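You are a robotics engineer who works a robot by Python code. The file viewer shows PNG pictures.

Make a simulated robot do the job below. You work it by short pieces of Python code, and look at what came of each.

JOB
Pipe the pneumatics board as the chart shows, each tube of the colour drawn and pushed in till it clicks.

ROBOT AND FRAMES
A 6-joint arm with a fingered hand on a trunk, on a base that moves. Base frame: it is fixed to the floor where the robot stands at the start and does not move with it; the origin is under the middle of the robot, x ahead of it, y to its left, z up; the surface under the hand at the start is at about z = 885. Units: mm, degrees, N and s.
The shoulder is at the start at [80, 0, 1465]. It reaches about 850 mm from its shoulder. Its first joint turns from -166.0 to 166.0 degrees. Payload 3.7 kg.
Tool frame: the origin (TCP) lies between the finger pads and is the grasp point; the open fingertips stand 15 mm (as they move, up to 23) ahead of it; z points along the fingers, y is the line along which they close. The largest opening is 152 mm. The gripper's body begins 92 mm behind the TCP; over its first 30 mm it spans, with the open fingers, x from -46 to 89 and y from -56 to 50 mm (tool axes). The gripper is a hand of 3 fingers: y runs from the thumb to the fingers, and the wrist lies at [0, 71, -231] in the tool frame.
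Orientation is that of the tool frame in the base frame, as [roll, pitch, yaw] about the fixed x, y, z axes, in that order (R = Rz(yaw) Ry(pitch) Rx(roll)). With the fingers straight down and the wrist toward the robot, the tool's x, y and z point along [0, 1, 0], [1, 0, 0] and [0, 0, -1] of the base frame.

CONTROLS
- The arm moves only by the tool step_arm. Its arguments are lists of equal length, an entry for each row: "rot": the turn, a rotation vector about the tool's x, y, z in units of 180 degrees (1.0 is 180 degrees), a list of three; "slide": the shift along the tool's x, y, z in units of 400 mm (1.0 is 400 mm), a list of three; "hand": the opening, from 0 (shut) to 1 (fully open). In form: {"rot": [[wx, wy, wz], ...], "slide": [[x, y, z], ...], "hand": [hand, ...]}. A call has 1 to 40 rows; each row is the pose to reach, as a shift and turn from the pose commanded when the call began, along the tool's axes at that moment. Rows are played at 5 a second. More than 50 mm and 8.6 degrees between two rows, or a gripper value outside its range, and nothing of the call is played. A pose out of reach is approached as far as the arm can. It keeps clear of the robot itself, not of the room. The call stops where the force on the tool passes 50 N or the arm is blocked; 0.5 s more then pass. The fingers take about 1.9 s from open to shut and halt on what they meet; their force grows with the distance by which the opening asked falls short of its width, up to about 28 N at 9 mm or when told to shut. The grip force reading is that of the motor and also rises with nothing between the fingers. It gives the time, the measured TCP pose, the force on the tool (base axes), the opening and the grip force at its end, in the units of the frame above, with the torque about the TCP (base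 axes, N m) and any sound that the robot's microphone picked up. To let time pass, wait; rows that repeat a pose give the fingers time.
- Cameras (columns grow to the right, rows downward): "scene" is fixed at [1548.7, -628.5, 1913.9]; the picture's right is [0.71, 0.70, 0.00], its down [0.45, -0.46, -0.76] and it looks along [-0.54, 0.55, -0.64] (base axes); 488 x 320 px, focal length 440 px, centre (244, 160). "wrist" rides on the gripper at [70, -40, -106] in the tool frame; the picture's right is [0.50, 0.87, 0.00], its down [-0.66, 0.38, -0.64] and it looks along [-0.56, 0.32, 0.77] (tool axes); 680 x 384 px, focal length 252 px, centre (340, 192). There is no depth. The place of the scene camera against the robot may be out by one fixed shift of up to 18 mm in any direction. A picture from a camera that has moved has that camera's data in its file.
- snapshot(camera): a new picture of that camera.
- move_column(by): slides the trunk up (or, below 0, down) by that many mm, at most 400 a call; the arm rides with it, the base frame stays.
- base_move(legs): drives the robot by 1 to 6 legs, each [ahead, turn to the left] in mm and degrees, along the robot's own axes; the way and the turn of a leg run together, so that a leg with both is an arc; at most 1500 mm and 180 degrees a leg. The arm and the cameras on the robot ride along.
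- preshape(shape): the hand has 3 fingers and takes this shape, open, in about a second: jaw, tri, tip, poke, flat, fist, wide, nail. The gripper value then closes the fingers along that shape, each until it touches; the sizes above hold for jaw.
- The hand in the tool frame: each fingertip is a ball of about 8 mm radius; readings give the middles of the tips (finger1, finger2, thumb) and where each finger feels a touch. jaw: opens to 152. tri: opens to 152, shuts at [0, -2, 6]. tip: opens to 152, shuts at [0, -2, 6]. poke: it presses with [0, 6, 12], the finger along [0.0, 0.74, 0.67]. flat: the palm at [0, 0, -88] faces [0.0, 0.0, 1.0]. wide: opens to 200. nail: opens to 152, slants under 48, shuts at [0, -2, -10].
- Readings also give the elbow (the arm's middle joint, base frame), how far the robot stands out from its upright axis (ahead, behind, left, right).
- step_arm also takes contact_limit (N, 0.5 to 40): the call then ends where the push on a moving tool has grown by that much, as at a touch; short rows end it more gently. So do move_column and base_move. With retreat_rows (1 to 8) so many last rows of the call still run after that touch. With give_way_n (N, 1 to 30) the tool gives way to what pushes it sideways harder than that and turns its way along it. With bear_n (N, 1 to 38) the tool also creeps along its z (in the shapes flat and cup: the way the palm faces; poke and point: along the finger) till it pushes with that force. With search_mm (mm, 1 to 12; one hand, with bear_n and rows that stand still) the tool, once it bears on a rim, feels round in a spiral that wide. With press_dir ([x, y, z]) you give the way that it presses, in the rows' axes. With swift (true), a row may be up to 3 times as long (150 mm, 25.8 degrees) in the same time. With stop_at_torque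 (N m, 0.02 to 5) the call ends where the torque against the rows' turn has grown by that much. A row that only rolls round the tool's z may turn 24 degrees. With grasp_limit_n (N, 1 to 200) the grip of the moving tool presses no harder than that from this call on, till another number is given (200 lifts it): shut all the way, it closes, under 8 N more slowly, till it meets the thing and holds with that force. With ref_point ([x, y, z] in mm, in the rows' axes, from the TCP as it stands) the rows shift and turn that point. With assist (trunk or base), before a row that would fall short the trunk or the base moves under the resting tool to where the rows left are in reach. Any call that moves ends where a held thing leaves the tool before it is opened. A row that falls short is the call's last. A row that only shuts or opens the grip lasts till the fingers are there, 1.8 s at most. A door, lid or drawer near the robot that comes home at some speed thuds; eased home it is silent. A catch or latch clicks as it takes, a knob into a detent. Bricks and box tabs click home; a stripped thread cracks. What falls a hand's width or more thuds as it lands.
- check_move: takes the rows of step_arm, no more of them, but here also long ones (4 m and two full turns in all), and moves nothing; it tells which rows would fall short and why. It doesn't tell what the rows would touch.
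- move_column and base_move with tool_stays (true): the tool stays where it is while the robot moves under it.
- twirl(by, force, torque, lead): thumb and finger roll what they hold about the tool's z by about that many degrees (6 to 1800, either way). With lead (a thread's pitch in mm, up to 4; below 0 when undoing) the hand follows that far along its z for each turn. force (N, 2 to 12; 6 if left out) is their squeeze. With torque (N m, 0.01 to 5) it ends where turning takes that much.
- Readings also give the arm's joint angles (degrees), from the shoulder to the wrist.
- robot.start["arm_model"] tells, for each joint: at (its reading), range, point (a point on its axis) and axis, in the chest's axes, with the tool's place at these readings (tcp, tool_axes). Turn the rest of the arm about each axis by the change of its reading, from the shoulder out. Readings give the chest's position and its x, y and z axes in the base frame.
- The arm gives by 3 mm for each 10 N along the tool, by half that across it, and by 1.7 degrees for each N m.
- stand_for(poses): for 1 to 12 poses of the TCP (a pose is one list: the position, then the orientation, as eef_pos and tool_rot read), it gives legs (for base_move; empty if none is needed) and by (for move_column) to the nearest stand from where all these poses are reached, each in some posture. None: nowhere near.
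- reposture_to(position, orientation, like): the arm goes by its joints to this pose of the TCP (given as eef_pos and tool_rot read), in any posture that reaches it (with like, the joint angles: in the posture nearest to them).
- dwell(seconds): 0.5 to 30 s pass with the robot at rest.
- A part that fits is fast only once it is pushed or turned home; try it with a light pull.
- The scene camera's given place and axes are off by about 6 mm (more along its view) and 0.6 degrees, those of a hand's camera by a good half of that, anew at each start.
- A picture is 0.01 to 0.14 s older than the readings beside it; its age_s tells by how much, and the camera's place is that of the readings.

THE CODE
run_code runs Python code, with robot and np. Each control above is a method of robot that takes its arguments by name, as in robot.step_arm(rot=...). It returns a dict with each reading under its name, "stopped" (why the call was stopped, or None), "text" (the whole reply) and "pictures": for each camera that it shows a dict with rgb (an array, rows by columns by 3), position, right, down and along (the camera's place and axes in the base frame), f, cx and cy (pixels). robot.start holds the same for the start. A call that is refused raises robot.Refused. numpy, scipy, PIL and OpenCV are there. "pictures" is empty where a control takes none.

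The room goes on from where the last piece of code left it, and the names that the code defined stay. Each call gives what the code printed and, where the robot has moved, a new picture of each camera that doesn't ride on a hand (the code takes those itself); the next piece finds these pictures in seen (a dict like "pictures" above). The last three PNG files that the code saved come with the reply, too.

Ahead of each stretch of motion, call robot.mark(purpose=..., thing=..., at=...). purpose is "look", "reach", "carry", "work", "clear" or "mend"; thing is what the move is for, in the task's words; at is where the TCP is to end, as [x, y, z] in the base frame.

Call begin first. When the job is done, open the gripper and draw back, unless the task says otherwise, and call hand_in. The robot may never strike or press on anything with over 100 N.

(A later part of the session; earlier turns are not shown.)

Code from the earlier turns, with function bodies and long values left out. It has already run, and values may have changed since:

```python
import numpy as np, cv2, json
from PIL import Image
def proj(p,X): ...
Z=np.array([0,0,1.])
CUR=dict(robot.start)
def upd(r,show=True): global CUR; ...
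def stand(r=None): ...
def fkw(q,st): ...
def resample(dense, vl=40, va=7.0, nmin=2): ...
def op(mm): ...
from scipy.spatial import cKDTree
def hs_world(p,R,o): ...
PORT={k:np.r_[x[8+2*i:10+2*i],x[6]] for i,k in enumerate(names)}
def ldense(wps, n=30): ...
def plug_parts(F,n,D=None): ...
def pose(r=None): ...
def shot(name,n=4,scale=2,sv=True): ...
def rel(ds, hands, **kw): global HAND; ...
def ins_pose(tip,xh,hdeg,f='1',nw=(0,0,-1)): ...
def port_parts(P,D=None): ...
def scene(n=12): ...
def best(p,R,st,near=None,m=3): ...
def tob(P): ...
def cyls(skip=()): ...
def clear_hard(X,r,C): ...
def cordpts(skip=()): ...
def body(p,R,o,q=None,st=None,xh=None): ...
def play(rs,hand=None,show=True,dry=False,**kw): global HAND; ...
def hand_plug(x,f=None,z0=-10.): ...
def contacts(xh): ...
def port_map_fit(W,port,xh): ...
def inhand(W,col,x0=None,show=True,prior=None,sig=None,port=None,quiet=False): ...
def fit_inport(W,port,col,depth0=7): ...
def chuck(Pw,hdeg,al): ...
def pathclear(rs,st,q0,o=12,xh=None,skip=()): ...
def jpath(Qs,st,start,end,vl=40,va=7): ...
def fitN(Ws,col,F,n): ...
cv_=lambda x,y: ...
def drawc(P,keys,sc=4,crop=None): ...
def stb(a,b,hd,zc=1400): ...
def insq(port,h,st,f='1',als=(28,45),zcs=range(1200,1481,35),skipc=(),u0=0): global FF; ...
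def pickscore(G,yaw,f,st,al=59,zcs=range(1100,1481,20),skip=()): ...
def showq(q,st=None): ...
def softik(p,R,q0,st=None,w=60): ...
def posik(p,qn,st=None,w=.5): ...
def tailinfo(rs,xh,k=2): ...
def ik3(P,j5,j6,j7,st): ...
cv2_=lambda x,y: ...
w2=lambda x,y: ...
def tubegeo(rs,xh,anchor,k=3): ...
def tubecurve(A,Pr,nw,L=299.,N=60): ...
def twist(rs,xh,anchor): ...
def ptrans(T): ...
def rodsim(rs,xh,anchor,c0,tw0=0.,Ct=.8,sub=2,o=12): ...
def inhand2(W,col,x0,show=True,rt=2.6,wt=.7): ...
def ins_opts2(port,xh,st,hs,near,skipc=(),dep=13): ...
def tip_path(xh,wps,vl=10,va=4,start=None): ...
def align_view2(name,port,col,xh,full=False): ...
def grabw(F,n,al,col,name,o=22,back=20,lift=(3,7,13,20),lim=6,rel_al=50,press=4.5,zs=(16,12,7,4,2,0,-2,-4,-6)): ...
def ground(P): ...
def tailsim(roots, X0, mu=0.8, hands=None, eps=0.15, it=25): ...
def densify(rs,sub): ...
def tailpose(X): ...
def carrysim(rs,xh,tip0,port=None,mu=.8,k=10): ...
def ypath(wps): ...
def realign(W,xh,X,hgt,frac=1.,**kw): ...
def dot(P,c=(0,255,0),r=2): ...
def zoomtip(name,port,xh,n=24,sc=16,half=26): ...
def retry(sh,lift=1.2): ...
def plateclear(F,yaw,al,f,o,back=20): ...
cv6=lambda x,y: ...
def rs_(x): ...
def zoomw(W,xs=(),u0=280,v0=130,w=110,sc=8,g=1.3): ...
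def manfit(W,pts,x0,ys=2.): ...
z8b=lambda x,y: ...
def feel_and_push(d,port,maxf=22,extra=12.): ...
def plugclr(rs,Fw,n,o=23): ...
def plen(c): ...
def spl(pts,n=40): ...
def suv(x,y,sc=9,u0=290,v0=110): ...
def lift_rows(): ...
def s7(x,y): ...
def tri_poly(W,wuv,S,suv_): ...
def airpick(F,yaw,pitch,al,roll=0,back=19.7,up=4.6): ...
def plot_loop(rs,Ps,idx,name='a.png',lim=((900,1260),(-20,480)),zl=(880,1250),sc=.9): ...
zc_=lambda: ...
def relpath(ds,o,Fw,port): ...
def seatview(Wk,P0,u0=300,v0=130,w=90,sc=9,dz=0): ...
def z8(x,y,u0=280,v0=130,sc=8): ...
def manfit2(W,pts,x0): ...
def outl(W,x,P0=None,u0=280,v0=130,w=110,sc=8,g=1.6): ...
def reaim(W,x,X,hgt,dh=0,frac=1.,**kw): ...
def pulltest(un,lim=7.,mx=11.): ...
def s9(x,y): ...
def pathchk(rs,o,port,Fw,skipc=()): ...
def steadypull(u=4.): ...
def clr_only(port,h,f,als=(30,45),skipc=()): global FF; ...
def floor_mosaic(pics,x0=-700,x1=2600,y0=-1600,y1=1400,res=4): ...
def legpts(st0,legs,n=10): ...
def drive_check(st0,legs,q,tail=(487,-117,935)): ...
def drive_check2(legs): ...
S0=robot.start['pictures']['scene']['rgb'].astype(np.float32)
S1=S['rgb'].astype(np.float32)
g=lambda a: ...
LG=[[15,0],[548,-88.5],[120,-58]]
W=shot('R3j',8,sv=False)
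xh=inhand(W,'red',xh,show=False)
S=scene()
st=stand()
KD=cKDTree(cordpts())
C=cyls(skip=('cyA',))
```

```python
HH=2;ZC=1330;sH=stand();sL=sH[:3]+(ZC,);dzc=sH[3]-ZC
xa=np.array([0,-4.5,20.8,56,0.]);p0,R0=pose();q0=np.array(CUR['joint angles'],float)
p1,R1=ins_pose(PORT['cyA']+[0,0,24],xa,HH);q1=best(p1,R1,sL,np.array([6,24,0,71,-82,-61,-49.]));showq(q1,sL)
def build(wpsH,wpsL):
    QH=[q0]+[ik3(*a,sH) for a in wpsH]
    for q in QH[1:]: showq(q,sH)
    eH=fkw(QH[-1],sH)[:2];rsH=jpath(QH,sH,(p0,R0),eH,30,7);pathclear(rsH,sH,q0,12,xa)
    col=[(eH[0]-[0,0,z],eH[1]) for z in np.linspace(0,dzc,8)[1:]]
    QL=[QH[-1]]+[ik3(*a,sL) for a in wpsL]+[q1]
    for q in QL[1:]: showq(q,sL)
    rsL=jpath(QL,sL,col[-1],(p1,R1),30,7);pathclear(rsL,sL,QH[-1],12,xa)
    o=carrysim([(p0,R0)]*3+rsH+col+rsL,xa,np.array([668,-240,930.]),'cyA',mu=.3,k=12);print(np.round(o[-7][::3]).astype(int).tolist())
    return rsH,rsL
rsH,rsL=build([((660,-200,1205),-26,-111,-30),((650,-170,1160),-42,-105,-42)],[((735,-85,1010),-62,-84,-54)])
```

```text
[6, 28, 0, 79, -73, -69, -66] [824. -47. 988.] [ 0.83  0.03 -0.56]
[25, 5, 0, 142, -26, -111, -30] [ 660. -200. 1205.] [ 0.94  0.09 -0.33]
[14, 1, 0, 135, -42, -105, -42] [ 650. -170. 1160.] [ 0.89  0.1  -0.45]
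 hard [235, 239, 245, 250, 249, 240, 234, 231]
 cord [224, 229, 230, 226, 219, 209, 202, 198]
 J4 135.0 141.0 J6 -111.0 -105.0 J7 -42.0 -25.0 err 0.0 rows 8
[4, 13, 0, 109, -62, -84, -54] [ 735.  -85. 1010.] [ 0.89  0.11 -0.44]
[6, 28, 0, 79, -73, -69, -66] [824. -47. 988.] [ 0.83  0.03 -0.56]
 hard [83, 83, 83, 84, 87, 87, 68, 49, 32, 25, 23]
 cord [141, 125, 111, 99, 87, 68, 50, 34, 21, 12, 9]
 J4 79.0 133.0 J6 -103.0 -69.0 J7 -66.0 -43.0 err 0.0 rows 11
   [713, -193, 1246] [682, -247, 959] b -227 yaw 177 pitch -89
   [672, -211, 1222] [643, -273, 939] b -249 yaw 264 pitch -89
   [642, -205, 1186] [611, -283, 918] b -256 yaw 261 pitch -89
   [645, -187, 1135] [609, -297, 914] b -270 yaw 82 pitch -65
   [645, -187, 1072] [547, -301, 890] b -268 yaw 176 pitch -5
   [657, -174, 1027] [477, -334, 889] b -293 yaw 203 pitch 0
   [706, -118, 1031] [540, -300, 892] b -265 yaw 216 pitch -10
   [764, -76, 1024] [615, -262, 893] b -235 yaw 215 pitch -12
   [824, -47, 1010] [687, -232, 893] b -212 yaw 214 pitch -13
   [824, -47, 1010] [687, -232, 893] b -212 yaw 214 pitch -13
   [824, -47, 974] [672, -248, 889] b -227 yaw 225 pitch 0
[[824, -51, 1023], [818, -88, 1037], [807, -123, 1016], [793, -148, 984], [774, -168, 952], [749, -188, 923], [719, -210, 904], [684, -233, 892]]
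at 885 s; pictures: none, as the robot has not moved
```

```python
rsH,rsL=build([((672,-170,1215),-24,-110,-28),((668,-135,1180),-38,-103,-38),((752,-85,1160),-52,-88,-50)],[])
col=[(rsH[-1][0]-[0,0,z],rsH[-1][1]) for z in np.linspace(0,dzc,8)[1:]]
o=carrysim([(p0,R0)]*3+rsH+col+rsL,xa,np.array([668,-240,930.]),'cyA',mu=.8,k=12);print(np.round(o[-7][::3]).astype(int).tolist())
pathclear(col,sL,q1,12,xa);
```

```text
[22, 7, 0, 140, -24, -110, -28] [ 672. -170. 1215.] [ 0.94  0.16 -0.3 ]
[13, 4, 0, 134, -38, -103, -38] [ 668. -135. 1180.] [ 0.91  0.18 -0.38]
[8, 16, 0, 109, -52, -88, -50] [ 752.  -85. 1160.] [ 0.88  0.16 -0.45]
 hard [235, 240, 244, 247, 246, 237, 231, 228, 217, 212, 208]
 cord [223, 226, 223, 214, 205, 193, 178, 162, 148, 140, 137]
 J4 109.0 139.0 J6 -109.0 -88.0 J7 -50.0 -25.0 err 0.0 rows 11
[6, 28, 0, 79, -73, -69, -66] [824. -47. 988.] [ 0.83  0.03 -0.56]
 hard [76, 63, 51, 41, 32, 27, 24, 23]
 cord [52, 39, 29, 21, 15, 11, 9, 9]
 J4 79.0 106.0 J6 -86.0 -69.0 J7 -66.0 -51.0 err 0.0 rows 8
   [713, -193, 1246] [682, -247, 959] b -227 yaw 177 pitch -89
   [670, -187, 1219] [644, -252, 937] b -229 yaw 264 pitch -89
   [672, -147, 1183] [644, -229, 918] b -205 yaw 214 pitch -87
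   [729, -110, 1175] [707, -196, 918] b -179 yaw 241 pitch -87
   [749, -98, 1140] [729, -196, 916] b -181 yaw 84 pitch -72
   [749, -98, 1077] [735, -210, 905] b -195 yaw 103 pitch -37
   [761, -93, 1027] [630, -196, 889] b -171 yaw 168 pitch 1
   [811, -60, 1014] [636, -193, 892] b -168 yaw 190 pitch -11
   [824, -47, 1010] [663, -193, 893] b -171 yaw 195 pitch -12
   [824, -47, 974] [639, -212, 889] b -187 yaw 207 pitch 0
[[824, -51, 1023], [818, -88, 1037], [805, -122, 1015], [788, -144, 983], [766, -159, 950], [736, -172, 922], [700, -183, 903], [660, -194, 892]]
   [713, -193, 1246] [682, -247, 959] b -227 yaw 177 pitch -89
   [670, -187, 1219] [644, -252, 937] b -229 yaw 264 pitch -89
   [672, -147, 1183] [644, -229, 918] b -205 yaw 214 pitch -87
   [729, -110, 1175] [706, -196, 918] b -179 yaw 237 pitch -87
   [749, -98, 1140] [729, -196, 916] b -180 yaw 84 pitch -72
   [749, -98, 1077] [735, -210, 905] b -195 yaw 102 pitch -38
   [761, -93, 1027] [756, -199, 891] b -187 yaw 161 pitch -6
   [811, -60, 1014] [756, -196, 892] b -183 yaw 175 pitch -11
   [824, -47, 1010] [755, -194, 893] b -181 yaw 182 pitch -12
   [824, -47, 974] [755, -194, 893] b -181 yaw 182 pitch -14
[[826, -50, 1023], [841, -82, 1042], [855, -118, 1026], [859, -147, 994], [851, -168, 958], [829, -183, 926], [794, -192, 903], [753, -194, 892]]
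 hard [115, 110, 107, 107, 107, 98, 83]
 cord [120, 104, 90, 79, 68, 60, 59]
 J4 109.0 120.0 J6 -103.0 -88.0 J7 -70.0 -50.0 err 0.0 rows 7
at 885 s; pictures: none, as the robot has not moved
```

```python
HH=4;ZC=1388;sL=sH[:3]+(ZC,);dzc=sH[3]-ZC
p1,R1=ins_pose(PORT['cyA']+[0,0,24],xa,HH);q1=best(p1,R1,sL,np.array([6,24,0,71,-82,-61,-49.]));showq(q1,sL)
rsH,rsL=build([((665,-178,1210),-25,-110,-28),((640,-165,1150),-36,-104,-32),((675,-135,1105),-50,-90,-38),((725,-100,1095),-60,-80,-42)],[])
col=[(rsH[-1][0]-[0,0,z],rsH[-1][1]) for z in np.linspace(0,dzc,8)[1:]]
o=carrysim([(p0,R0)]*3+rsH+col+rsL,xa,np.array([668,-240,930.]),'cyA',mu=.8,k=12);print(np.round(o[-7][::3]).astype(int).tolist())
pathclear(col,sL,q1,12,xa);
```

```text
[6, 26, 0, 69, -77, -63, -54] [824. -47. 988.] [ 0.83  0.06 -0.56]
[23, 5, 0, 141, -25, -110, -28] [ 665. -178. 1210.] [ 0.94  0.14 -0.31]
[15, -2, 0, 136, -36, -104, -32] [ 640. -165. 1150.] [ 0.9   0.12 -0.41]
[8, 0, 0, 119, -50, -90, -38] [ 675. -135. 1105.] [ 0.89  0.11 -0.45]
[6, 7, 0, 104, -60, -80, -42] [ 725. -100. 1095.] [ 0.89  0.12 -0.45]
 hard [236, 240, 248, 242, 220, 208, 195, 182, 171, 168, 169, 164]
 cord [226, 230, 224, 212, 200, 187, 170, 153, 137, 119, 107, 103]
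 J4 104.0 140.0 J6 -110.0 -80.0 J7 -42.0 -25.0 err 0.0 rows 12
[6, 26, 0, 69, -77, -63, -54] [824. -47. 988.] [ 0.83  0.06 -0.56]
 hard [83, 70, 53, 37, 26, 24, 23]
 cord [72, 52, 36, 23, 14, 8, 7]
 J4 69.0 100.0 J6 -78.0 -63.0 J7 -54.0 -43.0 err 0.0 rows 7
   [713, -193, 1246] [682, -247, 959] b -227 yaw 177 pitch -89
   [666, -196, 1219] [639, -260, 937] b -235 yaw 264 pitch -89
   [636, -186, 1165] [613, -270, 915] b -242 yaw 43 pitch -68
   [666, -155, 1127] [633, -273, 913] b -247 yaw 136 pitch -60
   [715, -116, 1112] [642, -255, 906] b -230 yaw 199 pitch -40
   [722, -111, 1071] [620, -270, 894] b -244 yaw 207 pitch -15
   [726, -109, 1024] [591, -297, 889] b -268 yaw 214 pitch -1
   [783, -76, 1015] [638, -270, 892] b -245 yaw 218 pitch -11
   [824, -47, 1010] [697, -241, 893] b -222 yaw 218 pitch -13
   [824, -47, 974] [684, -257, 889] b -237 yaw 229 pitch 0
[[824, -51, 1023], [819, -88, 1037], [810, -124, 1016], [797, -149, 984], [779, -171, 952], [756, -193, 924], [727, -217, 904], [695, -242, 892]]
   [713, -193, 1246] [682, -247, 959] b -227 yaw 177 pitch -89
   [666, -196, 1219] [639, -260, 937] b -235 yaw 264 pitch -89
   [636, -186, 1165] [613, -270, 915] b -242 yaw 43 pitch -68
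   [666, -155, 1127] [633, -273, 913] b -247 yaw 136 pitch -60
   [715, -116, 1112] [643, -254, 906] b -230 yaw 198 pitch -41
   [722, -111, 1071] [650, -254, 894] b -231 yaw 195 pitch -14
   [726, -109, 1024] [650, -257, 889] b -233 yaw 189 pitch 1
   [783, -76, 1015] [647, -253, 890] b -229 yaw 207 pitch -4
   [824, -47, 1010] [682, -231, 893] b -211 yaw 213 pitch -14
   [824, -47, 974] [683, -233, 889] b -213 yaw 206 pitch 0
[[824, -51, 1023], [819, -88, 1036], [807, -123, 1015], [791, -147, 983], [771, -168, 952], [745, -188, 924], [714, -210, 904], [680, -232, 893]]
 hard [154, 145, 133, 120, 108, 95, 82]
 cord [96, 91, 87, 84, 82, 82, 83]
 J4 104.0 115.0 J6 -88.0 -80.0 J7 -56.0 -42.0 err 0.0 rows 7
at 885 s; pictures: none, as the robot has not moved
```

```python
rsH,rsL=build([((665,-168,1210),-25,-110,-28),((638,-148,1150),-36,-104,-32),((672,-120,1105),-50,-90,-38),((722,-92,1095),-60,-80,-42)],[])
robot.mark(purpose='carry',thing='red tube end to cylinder port A',at=p1.tolist())
r=play(rsH,0);assert not r['stopped']
upd(robot.move_column(by=ZC-stand()[3]))
W=shot('R3k',8,sv=False);xh=inhand(W,'red',xh,show=False);contacts(xh);S=scene()
Image.fromarray(zoomw(W,[xh],g=1.2)).save('a.png')
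Image.fromarray(cv2.resize(S['rgb'][100:290,40:260],None,fx=5,fy=5,interpolation=cv2.INTER_CUBIC)).save('b.png')
```

```text
[21, 5, 0, 141, -25, -110, -28] [ 665. -168. 1210.] [ 0.94  0.16 -0.31]
[12, -2, 0, 136, -36, -104, -32] [ 638. -148. 1150.] [ 0.9   0.16 -0.42]
[6, 0, 0, 119, -50, -90, -38] [ 672. -120. 1105.] [ 0.88  0.14 -0.45]
[5, 7, 0, 104, -60, -80, -42] [ 722.  -92. 1095.] [ 0.89  0.13 -0.45]
 hard [236, 240, 247, 243, 222, 209, 196, 183, 172, 168, 169, 164]
 cord [225, 228, 223, 212, 203, 191, 175, 159, 143, 125, 113, 108]
 J4 104.0 140.0 J6 -110.0 -80.0 J7 -42.0 -25.0 err 0.0 rows 12
[6, 26, 0, 69, -77, -63, -54] [824. -47. 988.] [ 0.83  0.06 -0.56]
 hard [83, 71, 53, 37, 26, 24, 23]
 cord [75, 55, 39, 26, 15, 9, 7]
 J4 69.0 100.0 J6 -78.0 -63.0 J7 -54.0 -43.0 err 0.0 rows 7
   [713, -193, 1246] [682, -247, 959] b -227 yaw 177 pitch -89
   [667, -187, 1219] [640, -252, 937] b -228 yaw 264 pitch -89
   [635, -170, 1166] [615, -258, 915] b -231 yaw 39 pitch -70
   [662, -139, 1128] [633, -261, 914] b -236 yaw 133 pitch -63
   [711, -107, 1112] [644, -245, 906] b -221 yaw 197 pitch -41
   [719, -103, 1071] [619, -262, 894] b -235 yaw 206 pitch -15
   [723, -101, 1024] [590, -289, 889] b -260 yaw 214 pitch -1
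   [782, -72, 1015] [636, -264, 892] b -239 yaw 217 pitch -11
   [824, -47, 1010] [694, -238, 893] b -219 yaw 216 pitch -13
   [824, -47, 974] [681, -254, 889] b -234 yaw 228 pitch 0
[[824, -51, 1023], [819, -88, 1037], [810, -123, 1016], [796, -149, 984], [779, -170, 952], [755, -191, 923], [725, -215, 904], [692, -239, 892]]
rows 12 err 0.0 margin 5.0 J4min 104.0 |J6|min 80.0 dq 6 elbow z 1135 chart 184 qend [  5.   7.   0. 104. -60. -80. -42.]
t 887.7 p [721.7, -90.8, 1095.9] rot [169.1, 62.7, 176.5] F [0.0, 0.0, 1.2] op 8.2 gf 9.2 stop None
   q [5.1, 6.7, 0.0, 104.9, -59.6, -80.0, -43.0] base [164.7, -281.4, 37.6] zc 1477.0 tips [[3.5, 1.6, -14.6], [-12.5, 7.3, -10.3], [0.0, -12.9, -10.7]] {'touch': [[-1.1, -3.2, -8.1], [-10.1, 0.1, -2.7], [-4.0, -8.8, -6.1]], "joints allow a turn about the tool's z of": [240.0, -100.0], 'stops so far': 1}
t 889.4 p [721.7, -91.2, 1007.4] rot [168.8, 62.7, 176.0] F [-0.2, 0.3, -0.9] op 8.5 gf 8.9 stop None
   q [5.2, 6.6, 0.0, 104.7, -59.5, -79.8, -42.7] base [164.8, -281.4, 37.6] zc 1389.2 tips [[3.5, 1.6, -14.6], [-12.5, 7.3, -10.3], [0.0, -12.9, -10.7]] {'touch': [[-1.3, -2.0, -8.1], [-10.3, 0.0, -3.2], [-3.8, -8.4, -7.1]], 'stops so far': 1}
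in hand [-0.1 -6.1 21.4 63.1 -0.8] tip [17.7  9.5 10.6]
 tips(along,lat,up) [[-13.9, -0.2, 15.1], [-21.9, 12.7, 6.3], [-21.1, -11.1, 7.0]] touch [[-16.2, -0.9, 6.6], [-20.1, 5.3, -0.8], [-20.5, -5.3, 3.3]]
at 889 s; pictures: scene, a.png, b.png
```

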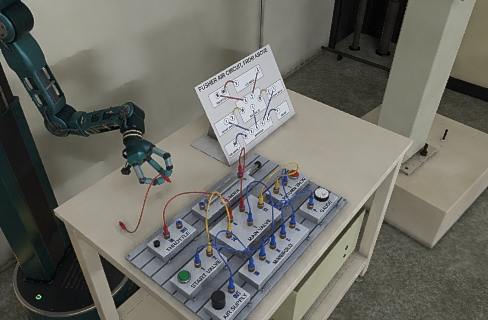

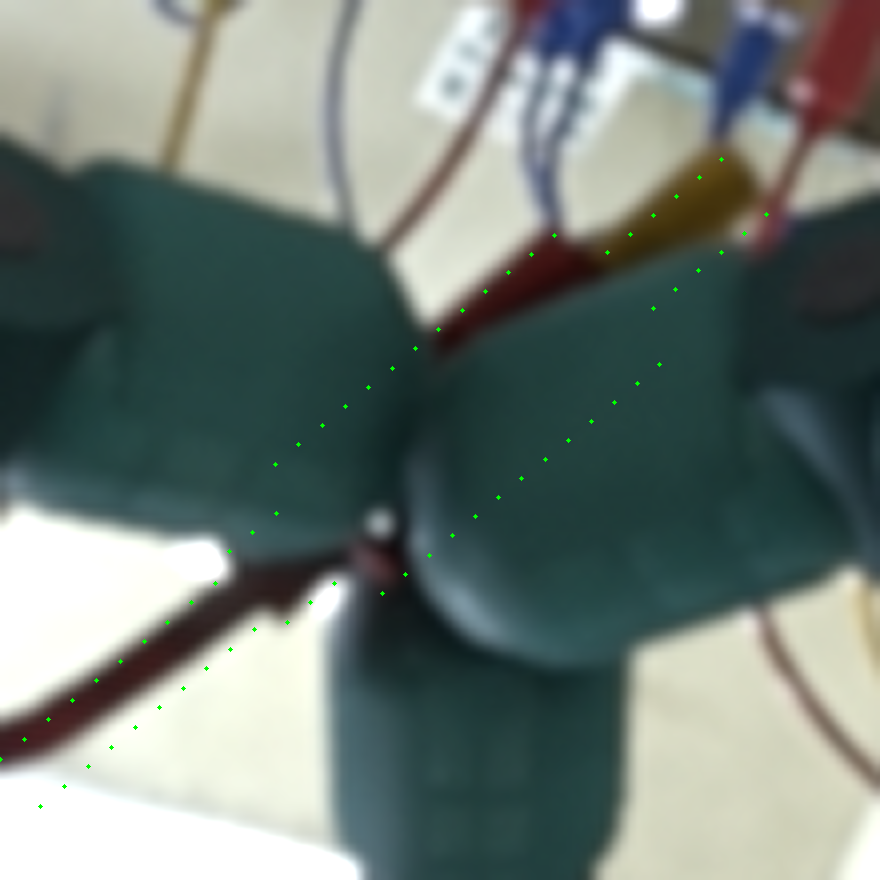

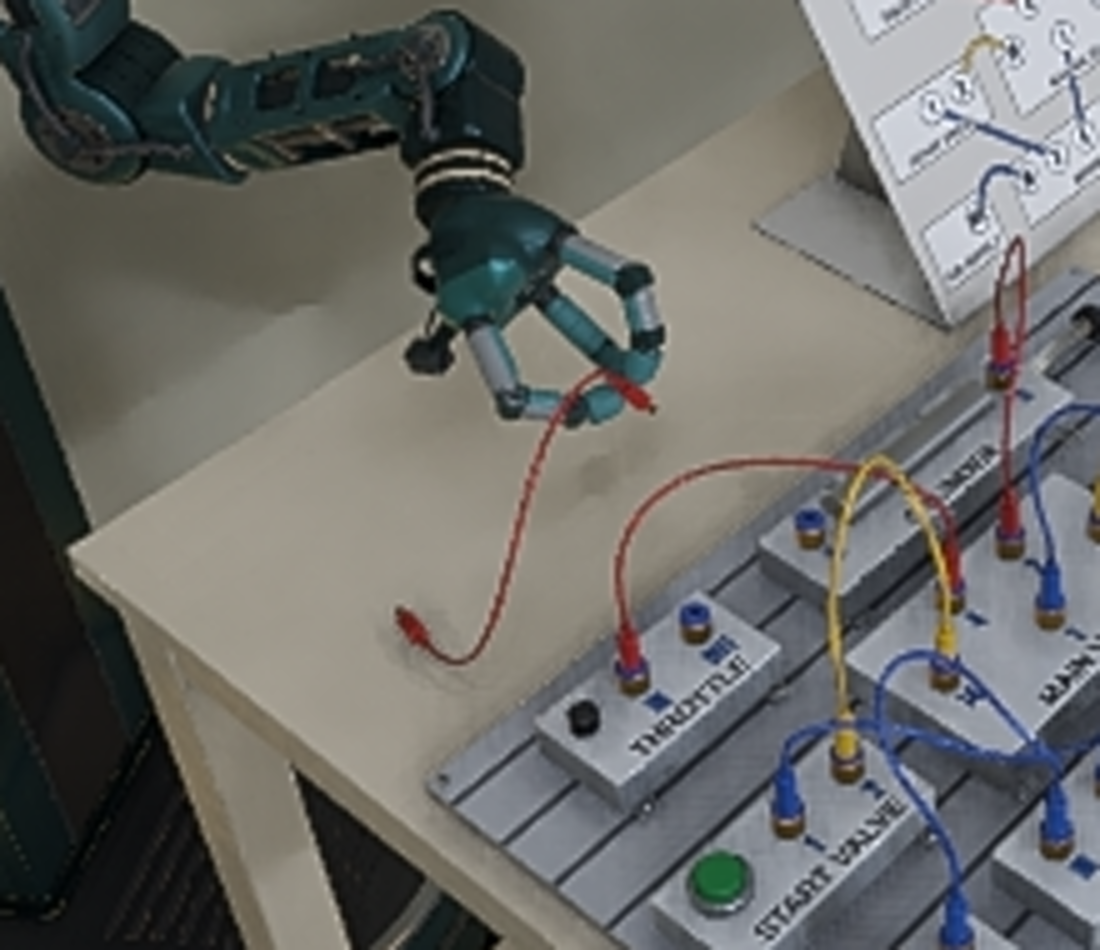

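```python
xa=np.array([0,-5.6,21.4,60.5,0.]);sZ=stand();p0,R0=pose();q0=np.array(CUR['joint angles'],float)
p1,R1=ins_pose(PORT['cyA']+[0,0,14],xa,HH);q1=best(p1,R1,sZ,q0)
rs=ypath([((785,-62,1000),-72,-68,-44)])
r=play(rs,0)
W=shot('cyAa',12,sv=False)
xh=inhand(W,'red',xh,show=False,port=PORT['cyA']);contacts(xh)
X,uv,rr=port_map_fit(W,'cyA',xh);Fh,nh=hand_plug(xh);nw=W['tR']@nh;d=W['tp']+W['tR']@(Fh+nh*12)-X;print(X.round(1),rr,'tip-port',d.round(1),nw.round(3))
Image.fromarray(outl(W,xh,X,u0=290,v0=110,w=125,sc=7,g=1.4)).save('a.png');S=scene()
Image.fromarray(cv2.resize(S['rgb'][150:270,100:250],None,fx=8,fy=8,interpolation=cv2.INTER_CUBIC)).save('b.png')
```

```text
[5, 17, 0, 84, -72, -68, -44] [ 785.  -62. 1000.] [ 0.89  0.12 -0.44]
 hard [84, 73, 53, 36, 23, 16, 13]
 cord [74, 53, 36, 25, 16, 11, 9]
 J4 65.0 101.0 J6 -78.0 -62.0 J7 -44.0 -43.0 err 0.0 rows 7
rows 7 err 0.0 margin 37.0 J4min 65.0 |J6|min 62.0 dq 7 elbow z 1058 chart 127 qend [  6.  25.   0.  65. -84. -62. -44.]
rows 7 err 0.0 margin 37.0 J4min 65.0 |J6|min 62.0 dq 7 elbow z 1058 chart 127 qend [  6.  25.   0.  65. -84. -62. -44.]
t 891.5 p [824.5, -47.9, 979.4] rot [-138.4, 48.8, -126.4] F [-0.2, 0.5, -0.5] op 8.6 gf 9.2 stop None
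   q [5.9, 24.5, 0.0, 65.9, -83.5, -61.9, -44.4] base [164.7, -281.4, 37.6] zc 1389.2 tips [[5.0, 3.0, -14.3], [-12.5, 7.3, -10.3], [0.0, -12.9, -10.7]] {'touch': [[-0.5, -1.6, -7.8], [-8.9, 0.4, -3.4], [-4.8, -9.0, -7.3]], "joints allow a turn about the tool's z of": [260.0, -80.0], 'stops so far': 1}
in hand [-0.2 -6.1 21.8 61.  -1.4] tip [17.5  8.9 11.7]
 tips(along,lat,up) [[-12.7, 0.5, 16.1], [-22.4, 12.7, 6.3], [-21.4, -11.0, 7.0]] touch [[-15.7, -0.8, 7.0], [-19.2, 5.0, 0.1], [-21.8, -5.2, 2.9]]
[825.3 -46.7 942.9] 0.12475818990362028 tip-port [-0.7 -2.6 12.8] [-0.008 -0.025 -1.   ]
at 892 s; pictures: scene, a.png, b.png
```

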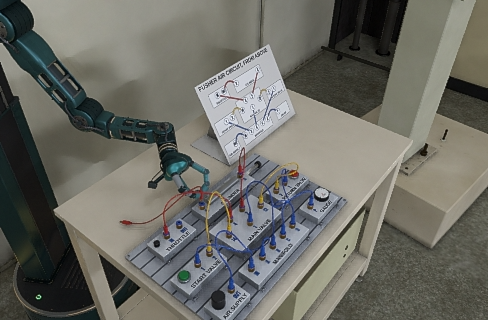

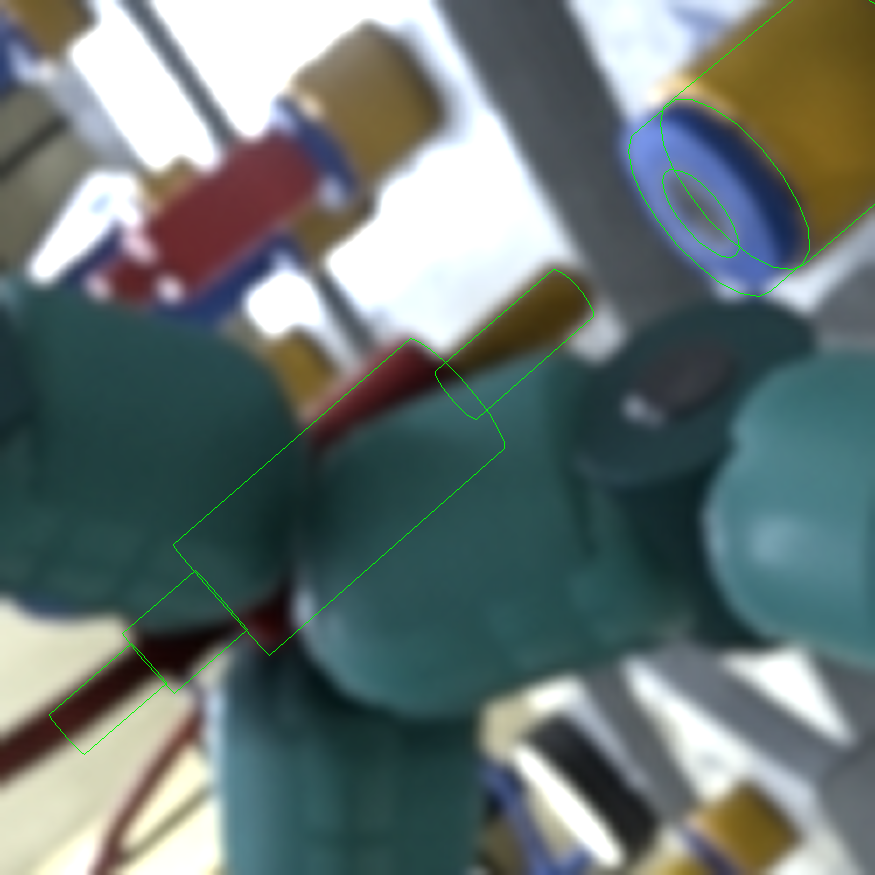

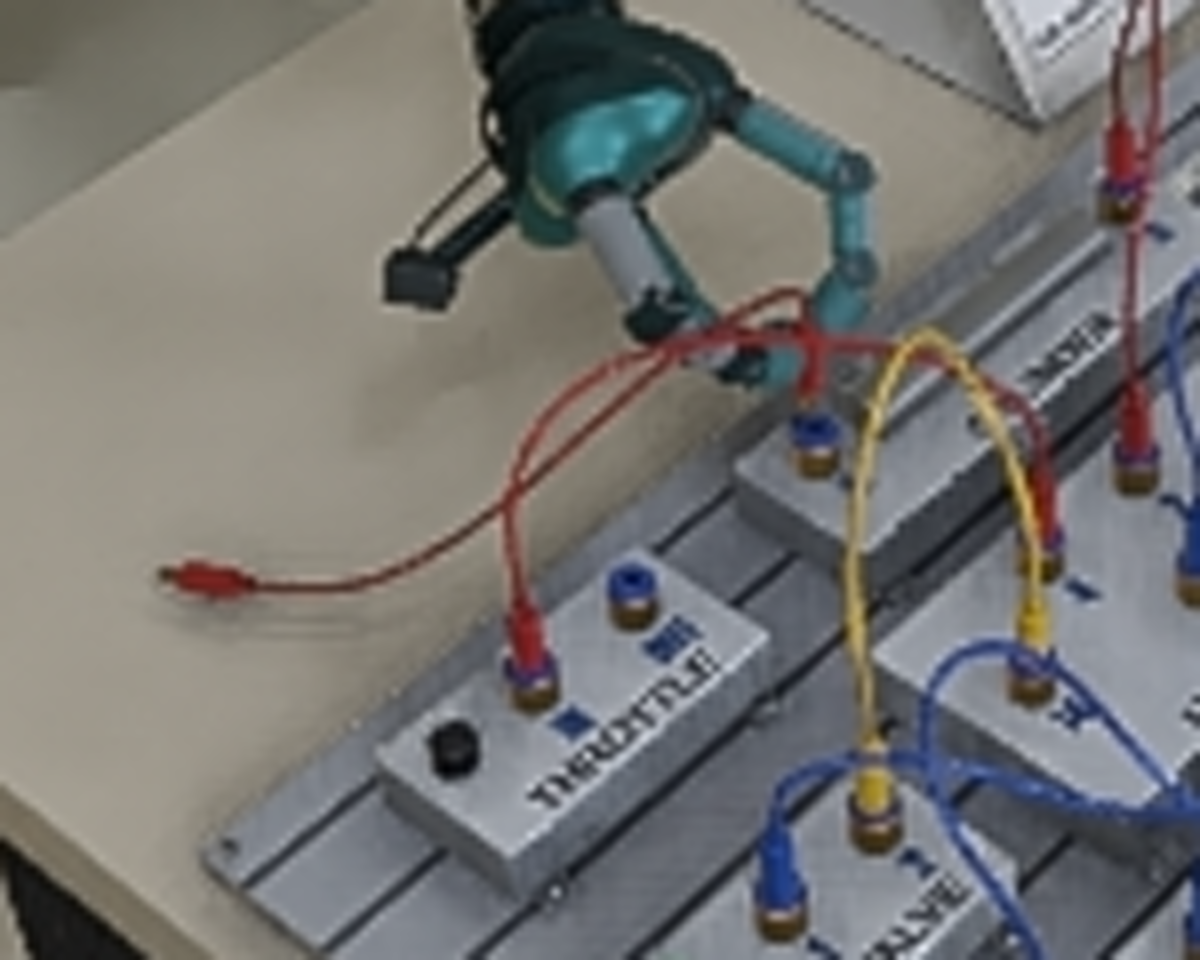

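```python
S=scene(32)
def scene_over(S,parts,Pc,half=16,sc=28):
    u,v=proj(S,Pc);u0,v0=int(u)-half,int(v)-half
    raw=np.clip(cv2.resize(S['rgb'][v0:v0+2*half,u0:u0+2*half].astype(np.float32),None,fx=sc,fy=sc,interpolation=cv2.INTER_LANCZOS4)*1.3,0,255).astype(np.uint8).copy()
    for Q in parts:
        uv=np.array([proj(S,y) for y in Q]);hh=cv2.convexHull(((uv-[u0,v0]+.5)*sc).astype(np.int32));cv2.polylines(raw,[hh],True,(0,255,0),1)
    return raw
Fw=W['tp']+W['tR']@Fh
Image.fromarray(scene_over(S,list(port_parts(X))+list(plug_parts(Fw,nw)),X+Z*20)).save('a.png')
```

```text
at 892 s; pictures: a.png
```

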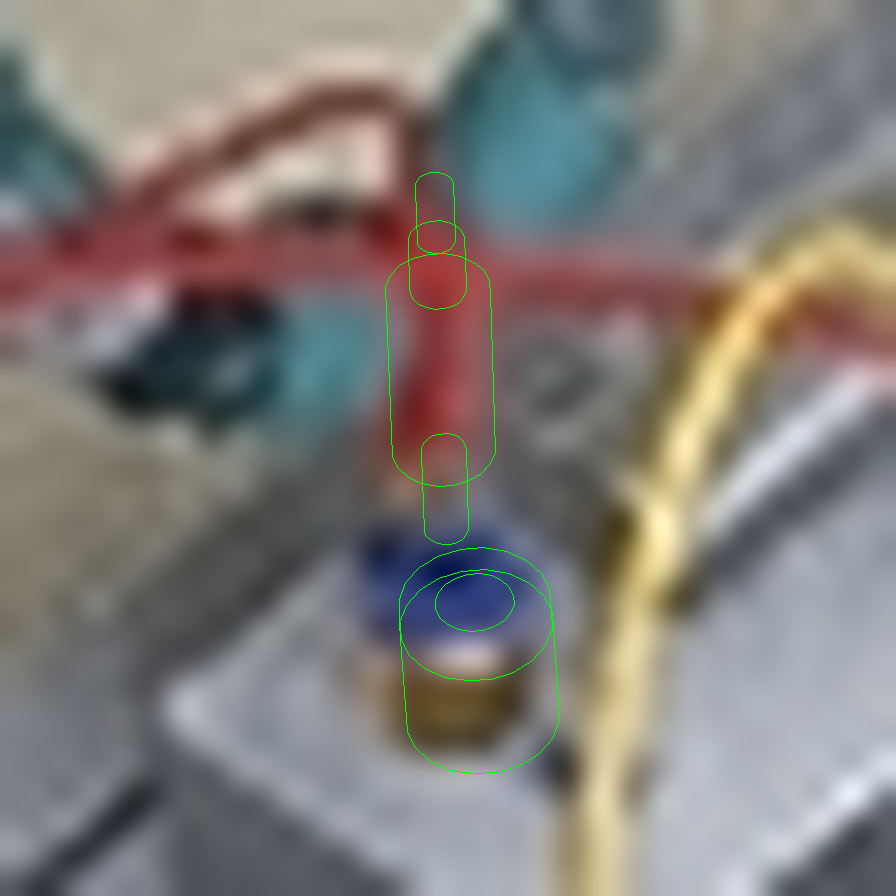

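```python
d=np.array([-0.6,-2.4,12.8])
robot.mark(purpose='work',thing='red tube end into cylinder port A',at=(pose()[0]-[d[0],d[1],d[2]+12]).tolist())
z0=zc_();zs=[4,8]+list(np.arange(10.5,d[2]+11,2.))
r=rel([[-d[0],-d[1],-z] for z in zs],[0]*len(zs),contact_limit=6)
print('depth',round(z0-zc_()-d[2],1))
W,X3=zoomtip('cyAb','cyA',xh,n=24,sc=14,half=32)
Image.fromarray(outl(W,xh,X3,u0=290,v0=110,w=125,sc=7,g=1.4)).save('b.png')
```

```text
t 893.8 p [824.6, -44.3, 959.9] rot [-138.1, 49.1, -126.3] F [1.3, 1.1, 4.3] op 8.3 gf 12.9 stop None
   q [5.6, 25.9, 0.0, 59.0, -86.7, -61.8, -37.7] base [164.7, -281.4, 37.6] zc 1390.8 tips [[2.1, 1.2, -16.4], [-12.5, 7.3, -10.3], [0.0, -12.9, -10.7]] {'touch': [[-1.4, -2.6, -9.1], [-9.5, -0.1, -3.6], [-2.6, -8.8, -7.1]], "joints allow a turn about the tool's z of": [250.0, -80.0], 'stops so far': 1}
depth 6.6
[824.87390305 -45.81973954 943.70486024] 0.19060464053603077
at 894 s; pictures: scene, a.png, b.png
```

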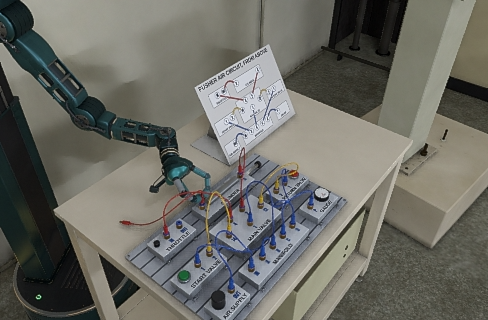

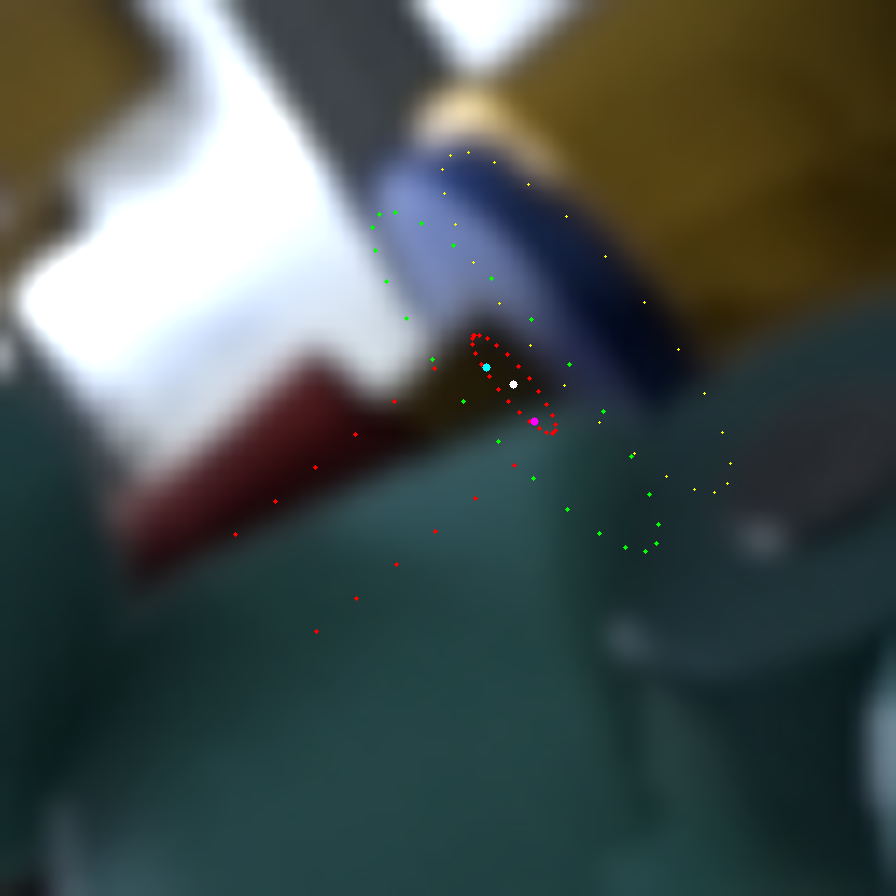

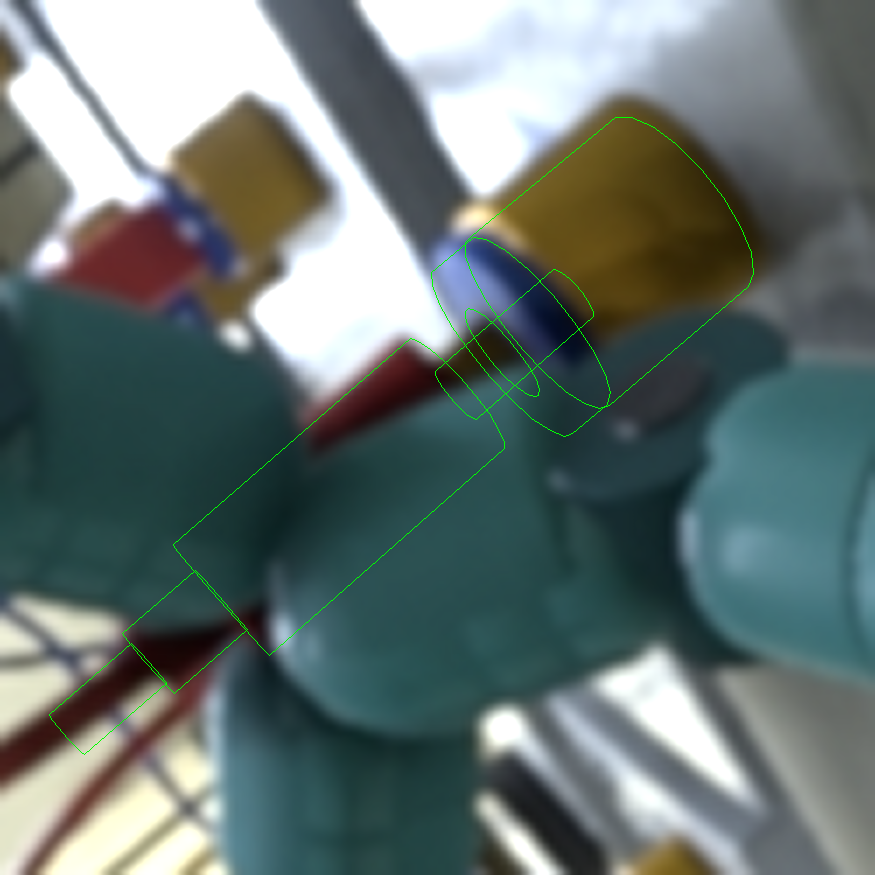

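```python
Xc=np.array([825.0,-46.3,942.6]);Pw=Xc+Z*17.7;Fw=Xc+Z*6
p,R=pose()
for hf,af in ((14,12),(18,10)):
    p_,R_=chuck(Pw,hf,af);pm,Rm=chuck(Pw+[-4,-.5,3],(4+hf)/2,40)
    rs=resample(ldense([(p+[0,0,3],R),(pm,Rm),(p_,R_)]),10,7.5)
    pathchk([(p+[0,0,3],R)]+rs,22,'cyA',Fw);print(best(p_-[0,0,8],R_,stand()))
X_,r_=hs_world(p,R,8);print('now',clear_hard(X_,r_,cyls(skip=('cyA',))).min());X_,r_=hs_world(p+[0,0,1],R,17);print('op17',clear_hard(X_,r_,cyls(skip=('cyA',))).min(),clear_hard(X_,r_,cyls()).min())
```

```text
plug [3, 3, 3, 3, 3, 3, 3, 3, 3, 3, 3, 4, 4, 4, 5, 5, 5]
hard [6, 8, 11, 13, 15, 17, 19, 21, 22, 24, 23, 23, 22, 21, 20, 20, 19]
R1 [12, 9, 7, 5, 3, 2, 2, 0, -3, -4, -4, -4, -6, -8, -10, -7, -7]
rows 10 err 0.0 margin 37.0 J4min 39.0 |J6|min 60.0 dq 12 elbow z 1101 chart 126 qend [ 13.  52.   0.  39. -43. -69. -98.]
[ 13.37911058  51.99254297   0.          36.5344751  -43.22337654
 -67.36990357 -96.2919593 ]
plug [3, 3, 3, 3, 3, 3, 3, 3, 3, 3, 3, 4, 4, 4, 5, 5, 5]
hard [6, 8, 11, 13, 15, 17, 20, 21, 23, 24, 23, 22, 22, 21, 20, 19, 19]
R1 [12, 9, 7, 4, 2, 2, 1, -2, -4, -4, -4, -5, -7, -9, -7, -8, -6]
rows 10 err 0.0 margin 36.0 J4min 38.0 |J6|min 59.0 dq 13 elbow z 1100 chart 126 qend [  14.   52.    0.   38.  -40.  -67. -103.]
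[  13.9841364    52.86588827    0.           35.28095629  -41.11919715
  -65.46117073 -101.1939103 ]
now 6.207767699682213
op17 5.010448309149702 4.625212202211019
at 894 s; pictures: none, as the robot has not moved
```

```python
p_,R_=chuck(Pw-[0,0,.5],14,12);pm,Rm=chuck(Pw+[-4,-.5,3],9,40)
robot.mark(purpose='reach',thing='red tube end in cylinder port A',at=p_.tolist())
r=rel([[0,0,2.5],[0,0,5.5]],[op(17),op(23)])
W=shot('cyAc',8,sv=False);X,Fw,n=fit_inport(W,'cyA','red',depth0=6)
rs=resample(ldense([pose(),(pm,Rm),(p_,R_)]),10,7.5);pc=plugclr(rs,Fw,n);print(np.round(pc,1))
if Fw[2]<952 and abs(n[2])>.98 and min(pc)>0:
    r=play(rs,op(23),contact_limit=6)
    W=shot('cyAd',16,sv=False)
    X,Fw,n=fit_inport(W,'cyA','red',depth0=6)
    print(W['tp'],Fw,n,'port in tool',W['tR'].T@(X+Z*17.7-W['tp']))
Image.fromarray(np.clip(W['rgb'].astype(float)*1.1,0,255).astype(np.uint8)).resize((1360,768)).save('b.png')
```

```text
t 894.8 p [822.5, -44.3, 961.7] rot [-138.5, 48.7, -126.6] F [-0.5, 0.1, 0.9] op 16.3 gf 0.1 stop None
   q [5.6, 25.6, 0.0, 60.3, -85.9, -61.9, -39.2] base [164.7, -281.4, 37.6] zc 1390.8 tips [[7.1, 3.5, -15.3], [-15.1, 9.5, -10.4], [-0.2, -18.1, -10.2]] {"joints allow a turn about the tool's z of": [250.0, -80.0], 'stops so far': 1}
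 port [825.2 -45.6 942.8] depth 6.4 n [ 0.001  0.001 -1.   ]
[3.9 4.2 3.7 3.5 3.6 3.8 4.3 4.8 5.1]
rows 9 err 0.0 margin 37.0 J4min 39.0 |J6|min 60.0 dq 12 elbow z 1101 chart 128 qend [ 13.  52.   0.  39. -43. -69. -98.]
t 897.2 p [826.1, -46.8, 959.1] rot [-173.7, 10.2, -135.3] F [-0.9, -0.1, 0.6] op 22.4 gf 0.0 stop None
   q [13.4, 49.9, 0.0, 43.1, -42.3, -70.5, -99.7] base [164.7, -281.4, 37.6] zc 1390.8 tips [[17.3, 9.6, -10.2], [-16.6, 9.8, -10.0], [0.1, -19.5, -10.5]] {"joints allow a turn about the tool's z of": [20.0, -50.0], 'stops so far': 1}
 port [824.3 -46.3 941.6] depth 6.1 n [-0.078  0.02  -0.997]
[825.41607179 -46.78548491 956.63649281] [824.79810582 -46.39420582 947.54195378] [-0.07753922  0.01971153 -0.99679442] port in tool [-0.07665205  0.81643394 -2.81584213]
at 897 s; pictures: scene, a.png, b.png
```

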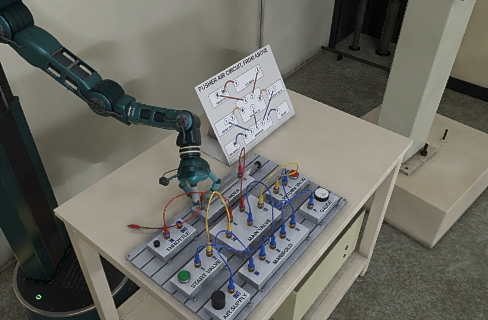

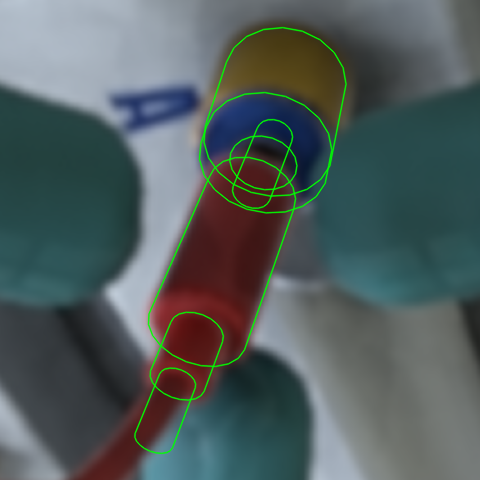

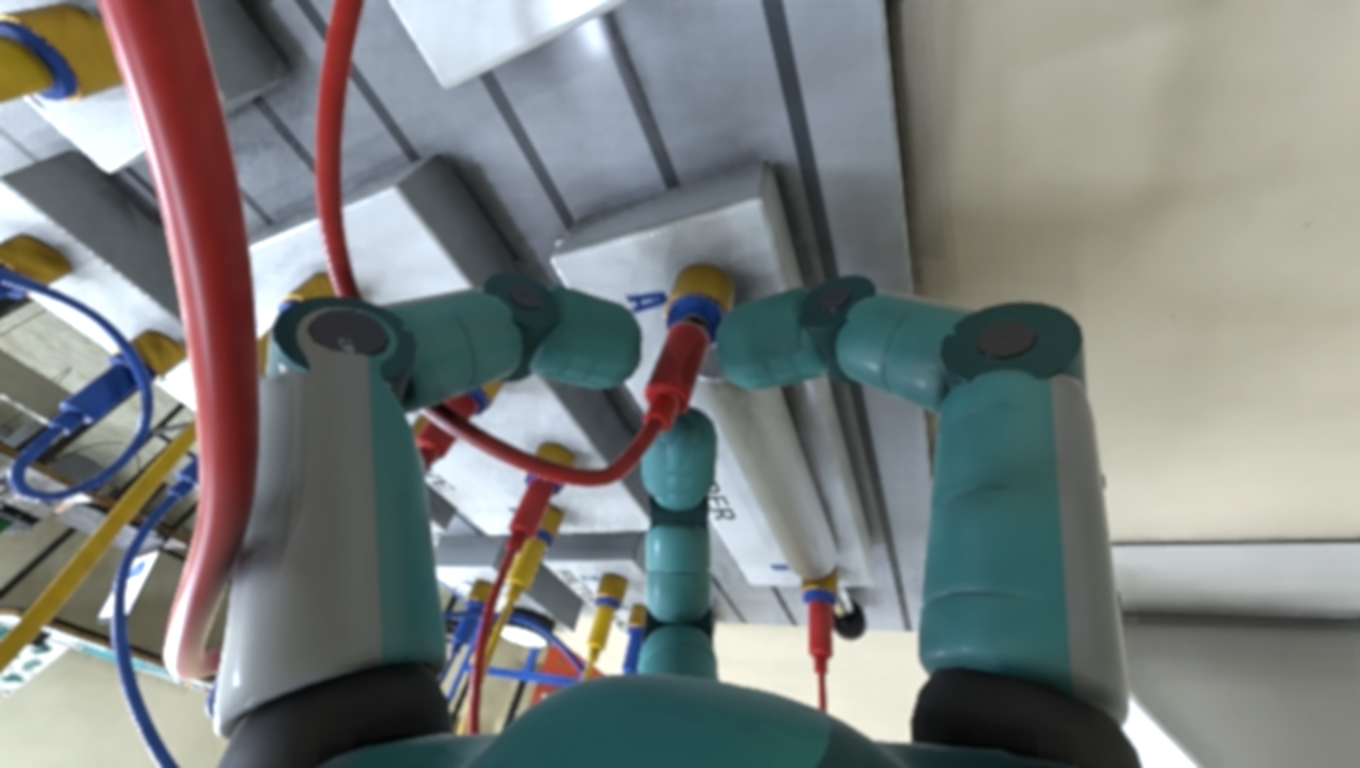

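```python
sh=W['tR']@np.array([1.2,1.5,0]);sh[2]=-1.5
robot.mark(purpose='work',thing='red tube end into cylinder port A',at=(pose()[0]-[0,0,7]).tolist())
r=rel([sh]*2,[op(16),0],grasp_limit_n=20)
if r.get('touch') and all(t is not None for t in r['touch']):
    zs=np.arange(2,15.1,2.6)
    r=rel([[0,0,-z] for z in zs],[0]*len(zs),contact_limit=22)
    print(r.get('heard'),pose()[0])
```

```text
t 898.6 p [823.1, -45.9, 956.5] rot [-173.6, 10.3, -135.5] F [-2.3, 0.1, -0.5] op 11.9 gf 17.8 stop None
   q [13.3, 49.7, 0.0, 43.1, -42.3, -70.5, -99.3] base [164.7, -281.4, 37.6] zc 1390.7 tips [[9.4, 5.0, -9.9], [-10.6, 5.7, -10.0], [-0.3, -17.4, -11.2]] {'touch': [[4.0, -0.2, -2.7], [-6.8, 1.5, -11.0], [-1.4, -10.1, -10.2]], "joints allow a turn about the tool's z of": [20.0, -50.0], 'stops so far': 1}
t 900.3 p [823.0, -45.3, 950.7] rot [-173.5, 10.7, -135.3] F [-9.1, -0.4, 13.3] op 10.0 gf 19.8 stop None
   q [13.2, 50.4, 0.0, 39.6, -43.1, -68.3, -97.1] base [164.7, -281.4, 37.6] zc 1392.1 tips [[8.0, 4.9, -11.2], [-10.1, 5.6, -10.5], [-0.4, -14.0, -10.8]] {'touch': [[3.7, 0.4, -3.5], [-7.2, 1.6, -5.7], [-1.1, -9.2, -9.6]], "joints allow a turn about the tool's z of": [10.0, -50.0], 'stops so far': 1}
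None [822.1089394  -45.0519763  949.51039692]
at 900 s; pictures: scene
```

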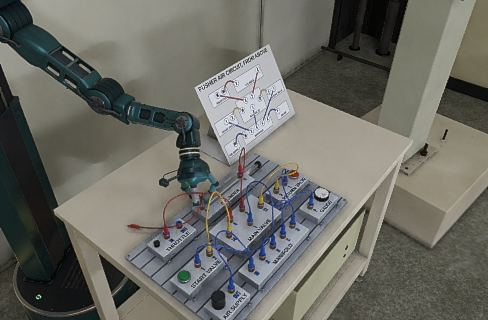

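```python
r=rel([[-2.5,0,-.5],[-4,0,-2],[-4.5,0,-4],[-4.5,0,-4]],[0]*4,contact_limit=14)
print(r.get('heard'),pose()[0])
W=shot('cyAe',16,sv=False);Image.fromarray(seatview(W,np.array([824.4,-46.0,942.0]))).save('a.png')
```

```text
t 901.2 p [821.6, -44.6, 948.0] rot [-173.3, 11.1, -135.5] F [-0.3, -0.9, 14.4] op 10.0 gf 20.4 stop None
   q [13.1, 49.1, 0.0, 41.9, -43.1, -68.8, -97.3] base [164.8, -281.3, 37.6] zc 1391.2 tips [[8.0, 4.9, -11.2], [-10.1, 5.6, -10.5], [-0.4, -14.0, -10.8]] {'touch': [[2.7, 0.3, -3.8], [-7.2, 1.1, -6.4], [-1.3, -9.4, -9.2]], "joints allow a turn about the tool's z of": [10.0, -50.0], 'heard': 'snap', 'stops so far': 1}
snap [820.73110266 -45.22419708 948.2172493 ]
at 901 s; pictures: scene, a.png
```

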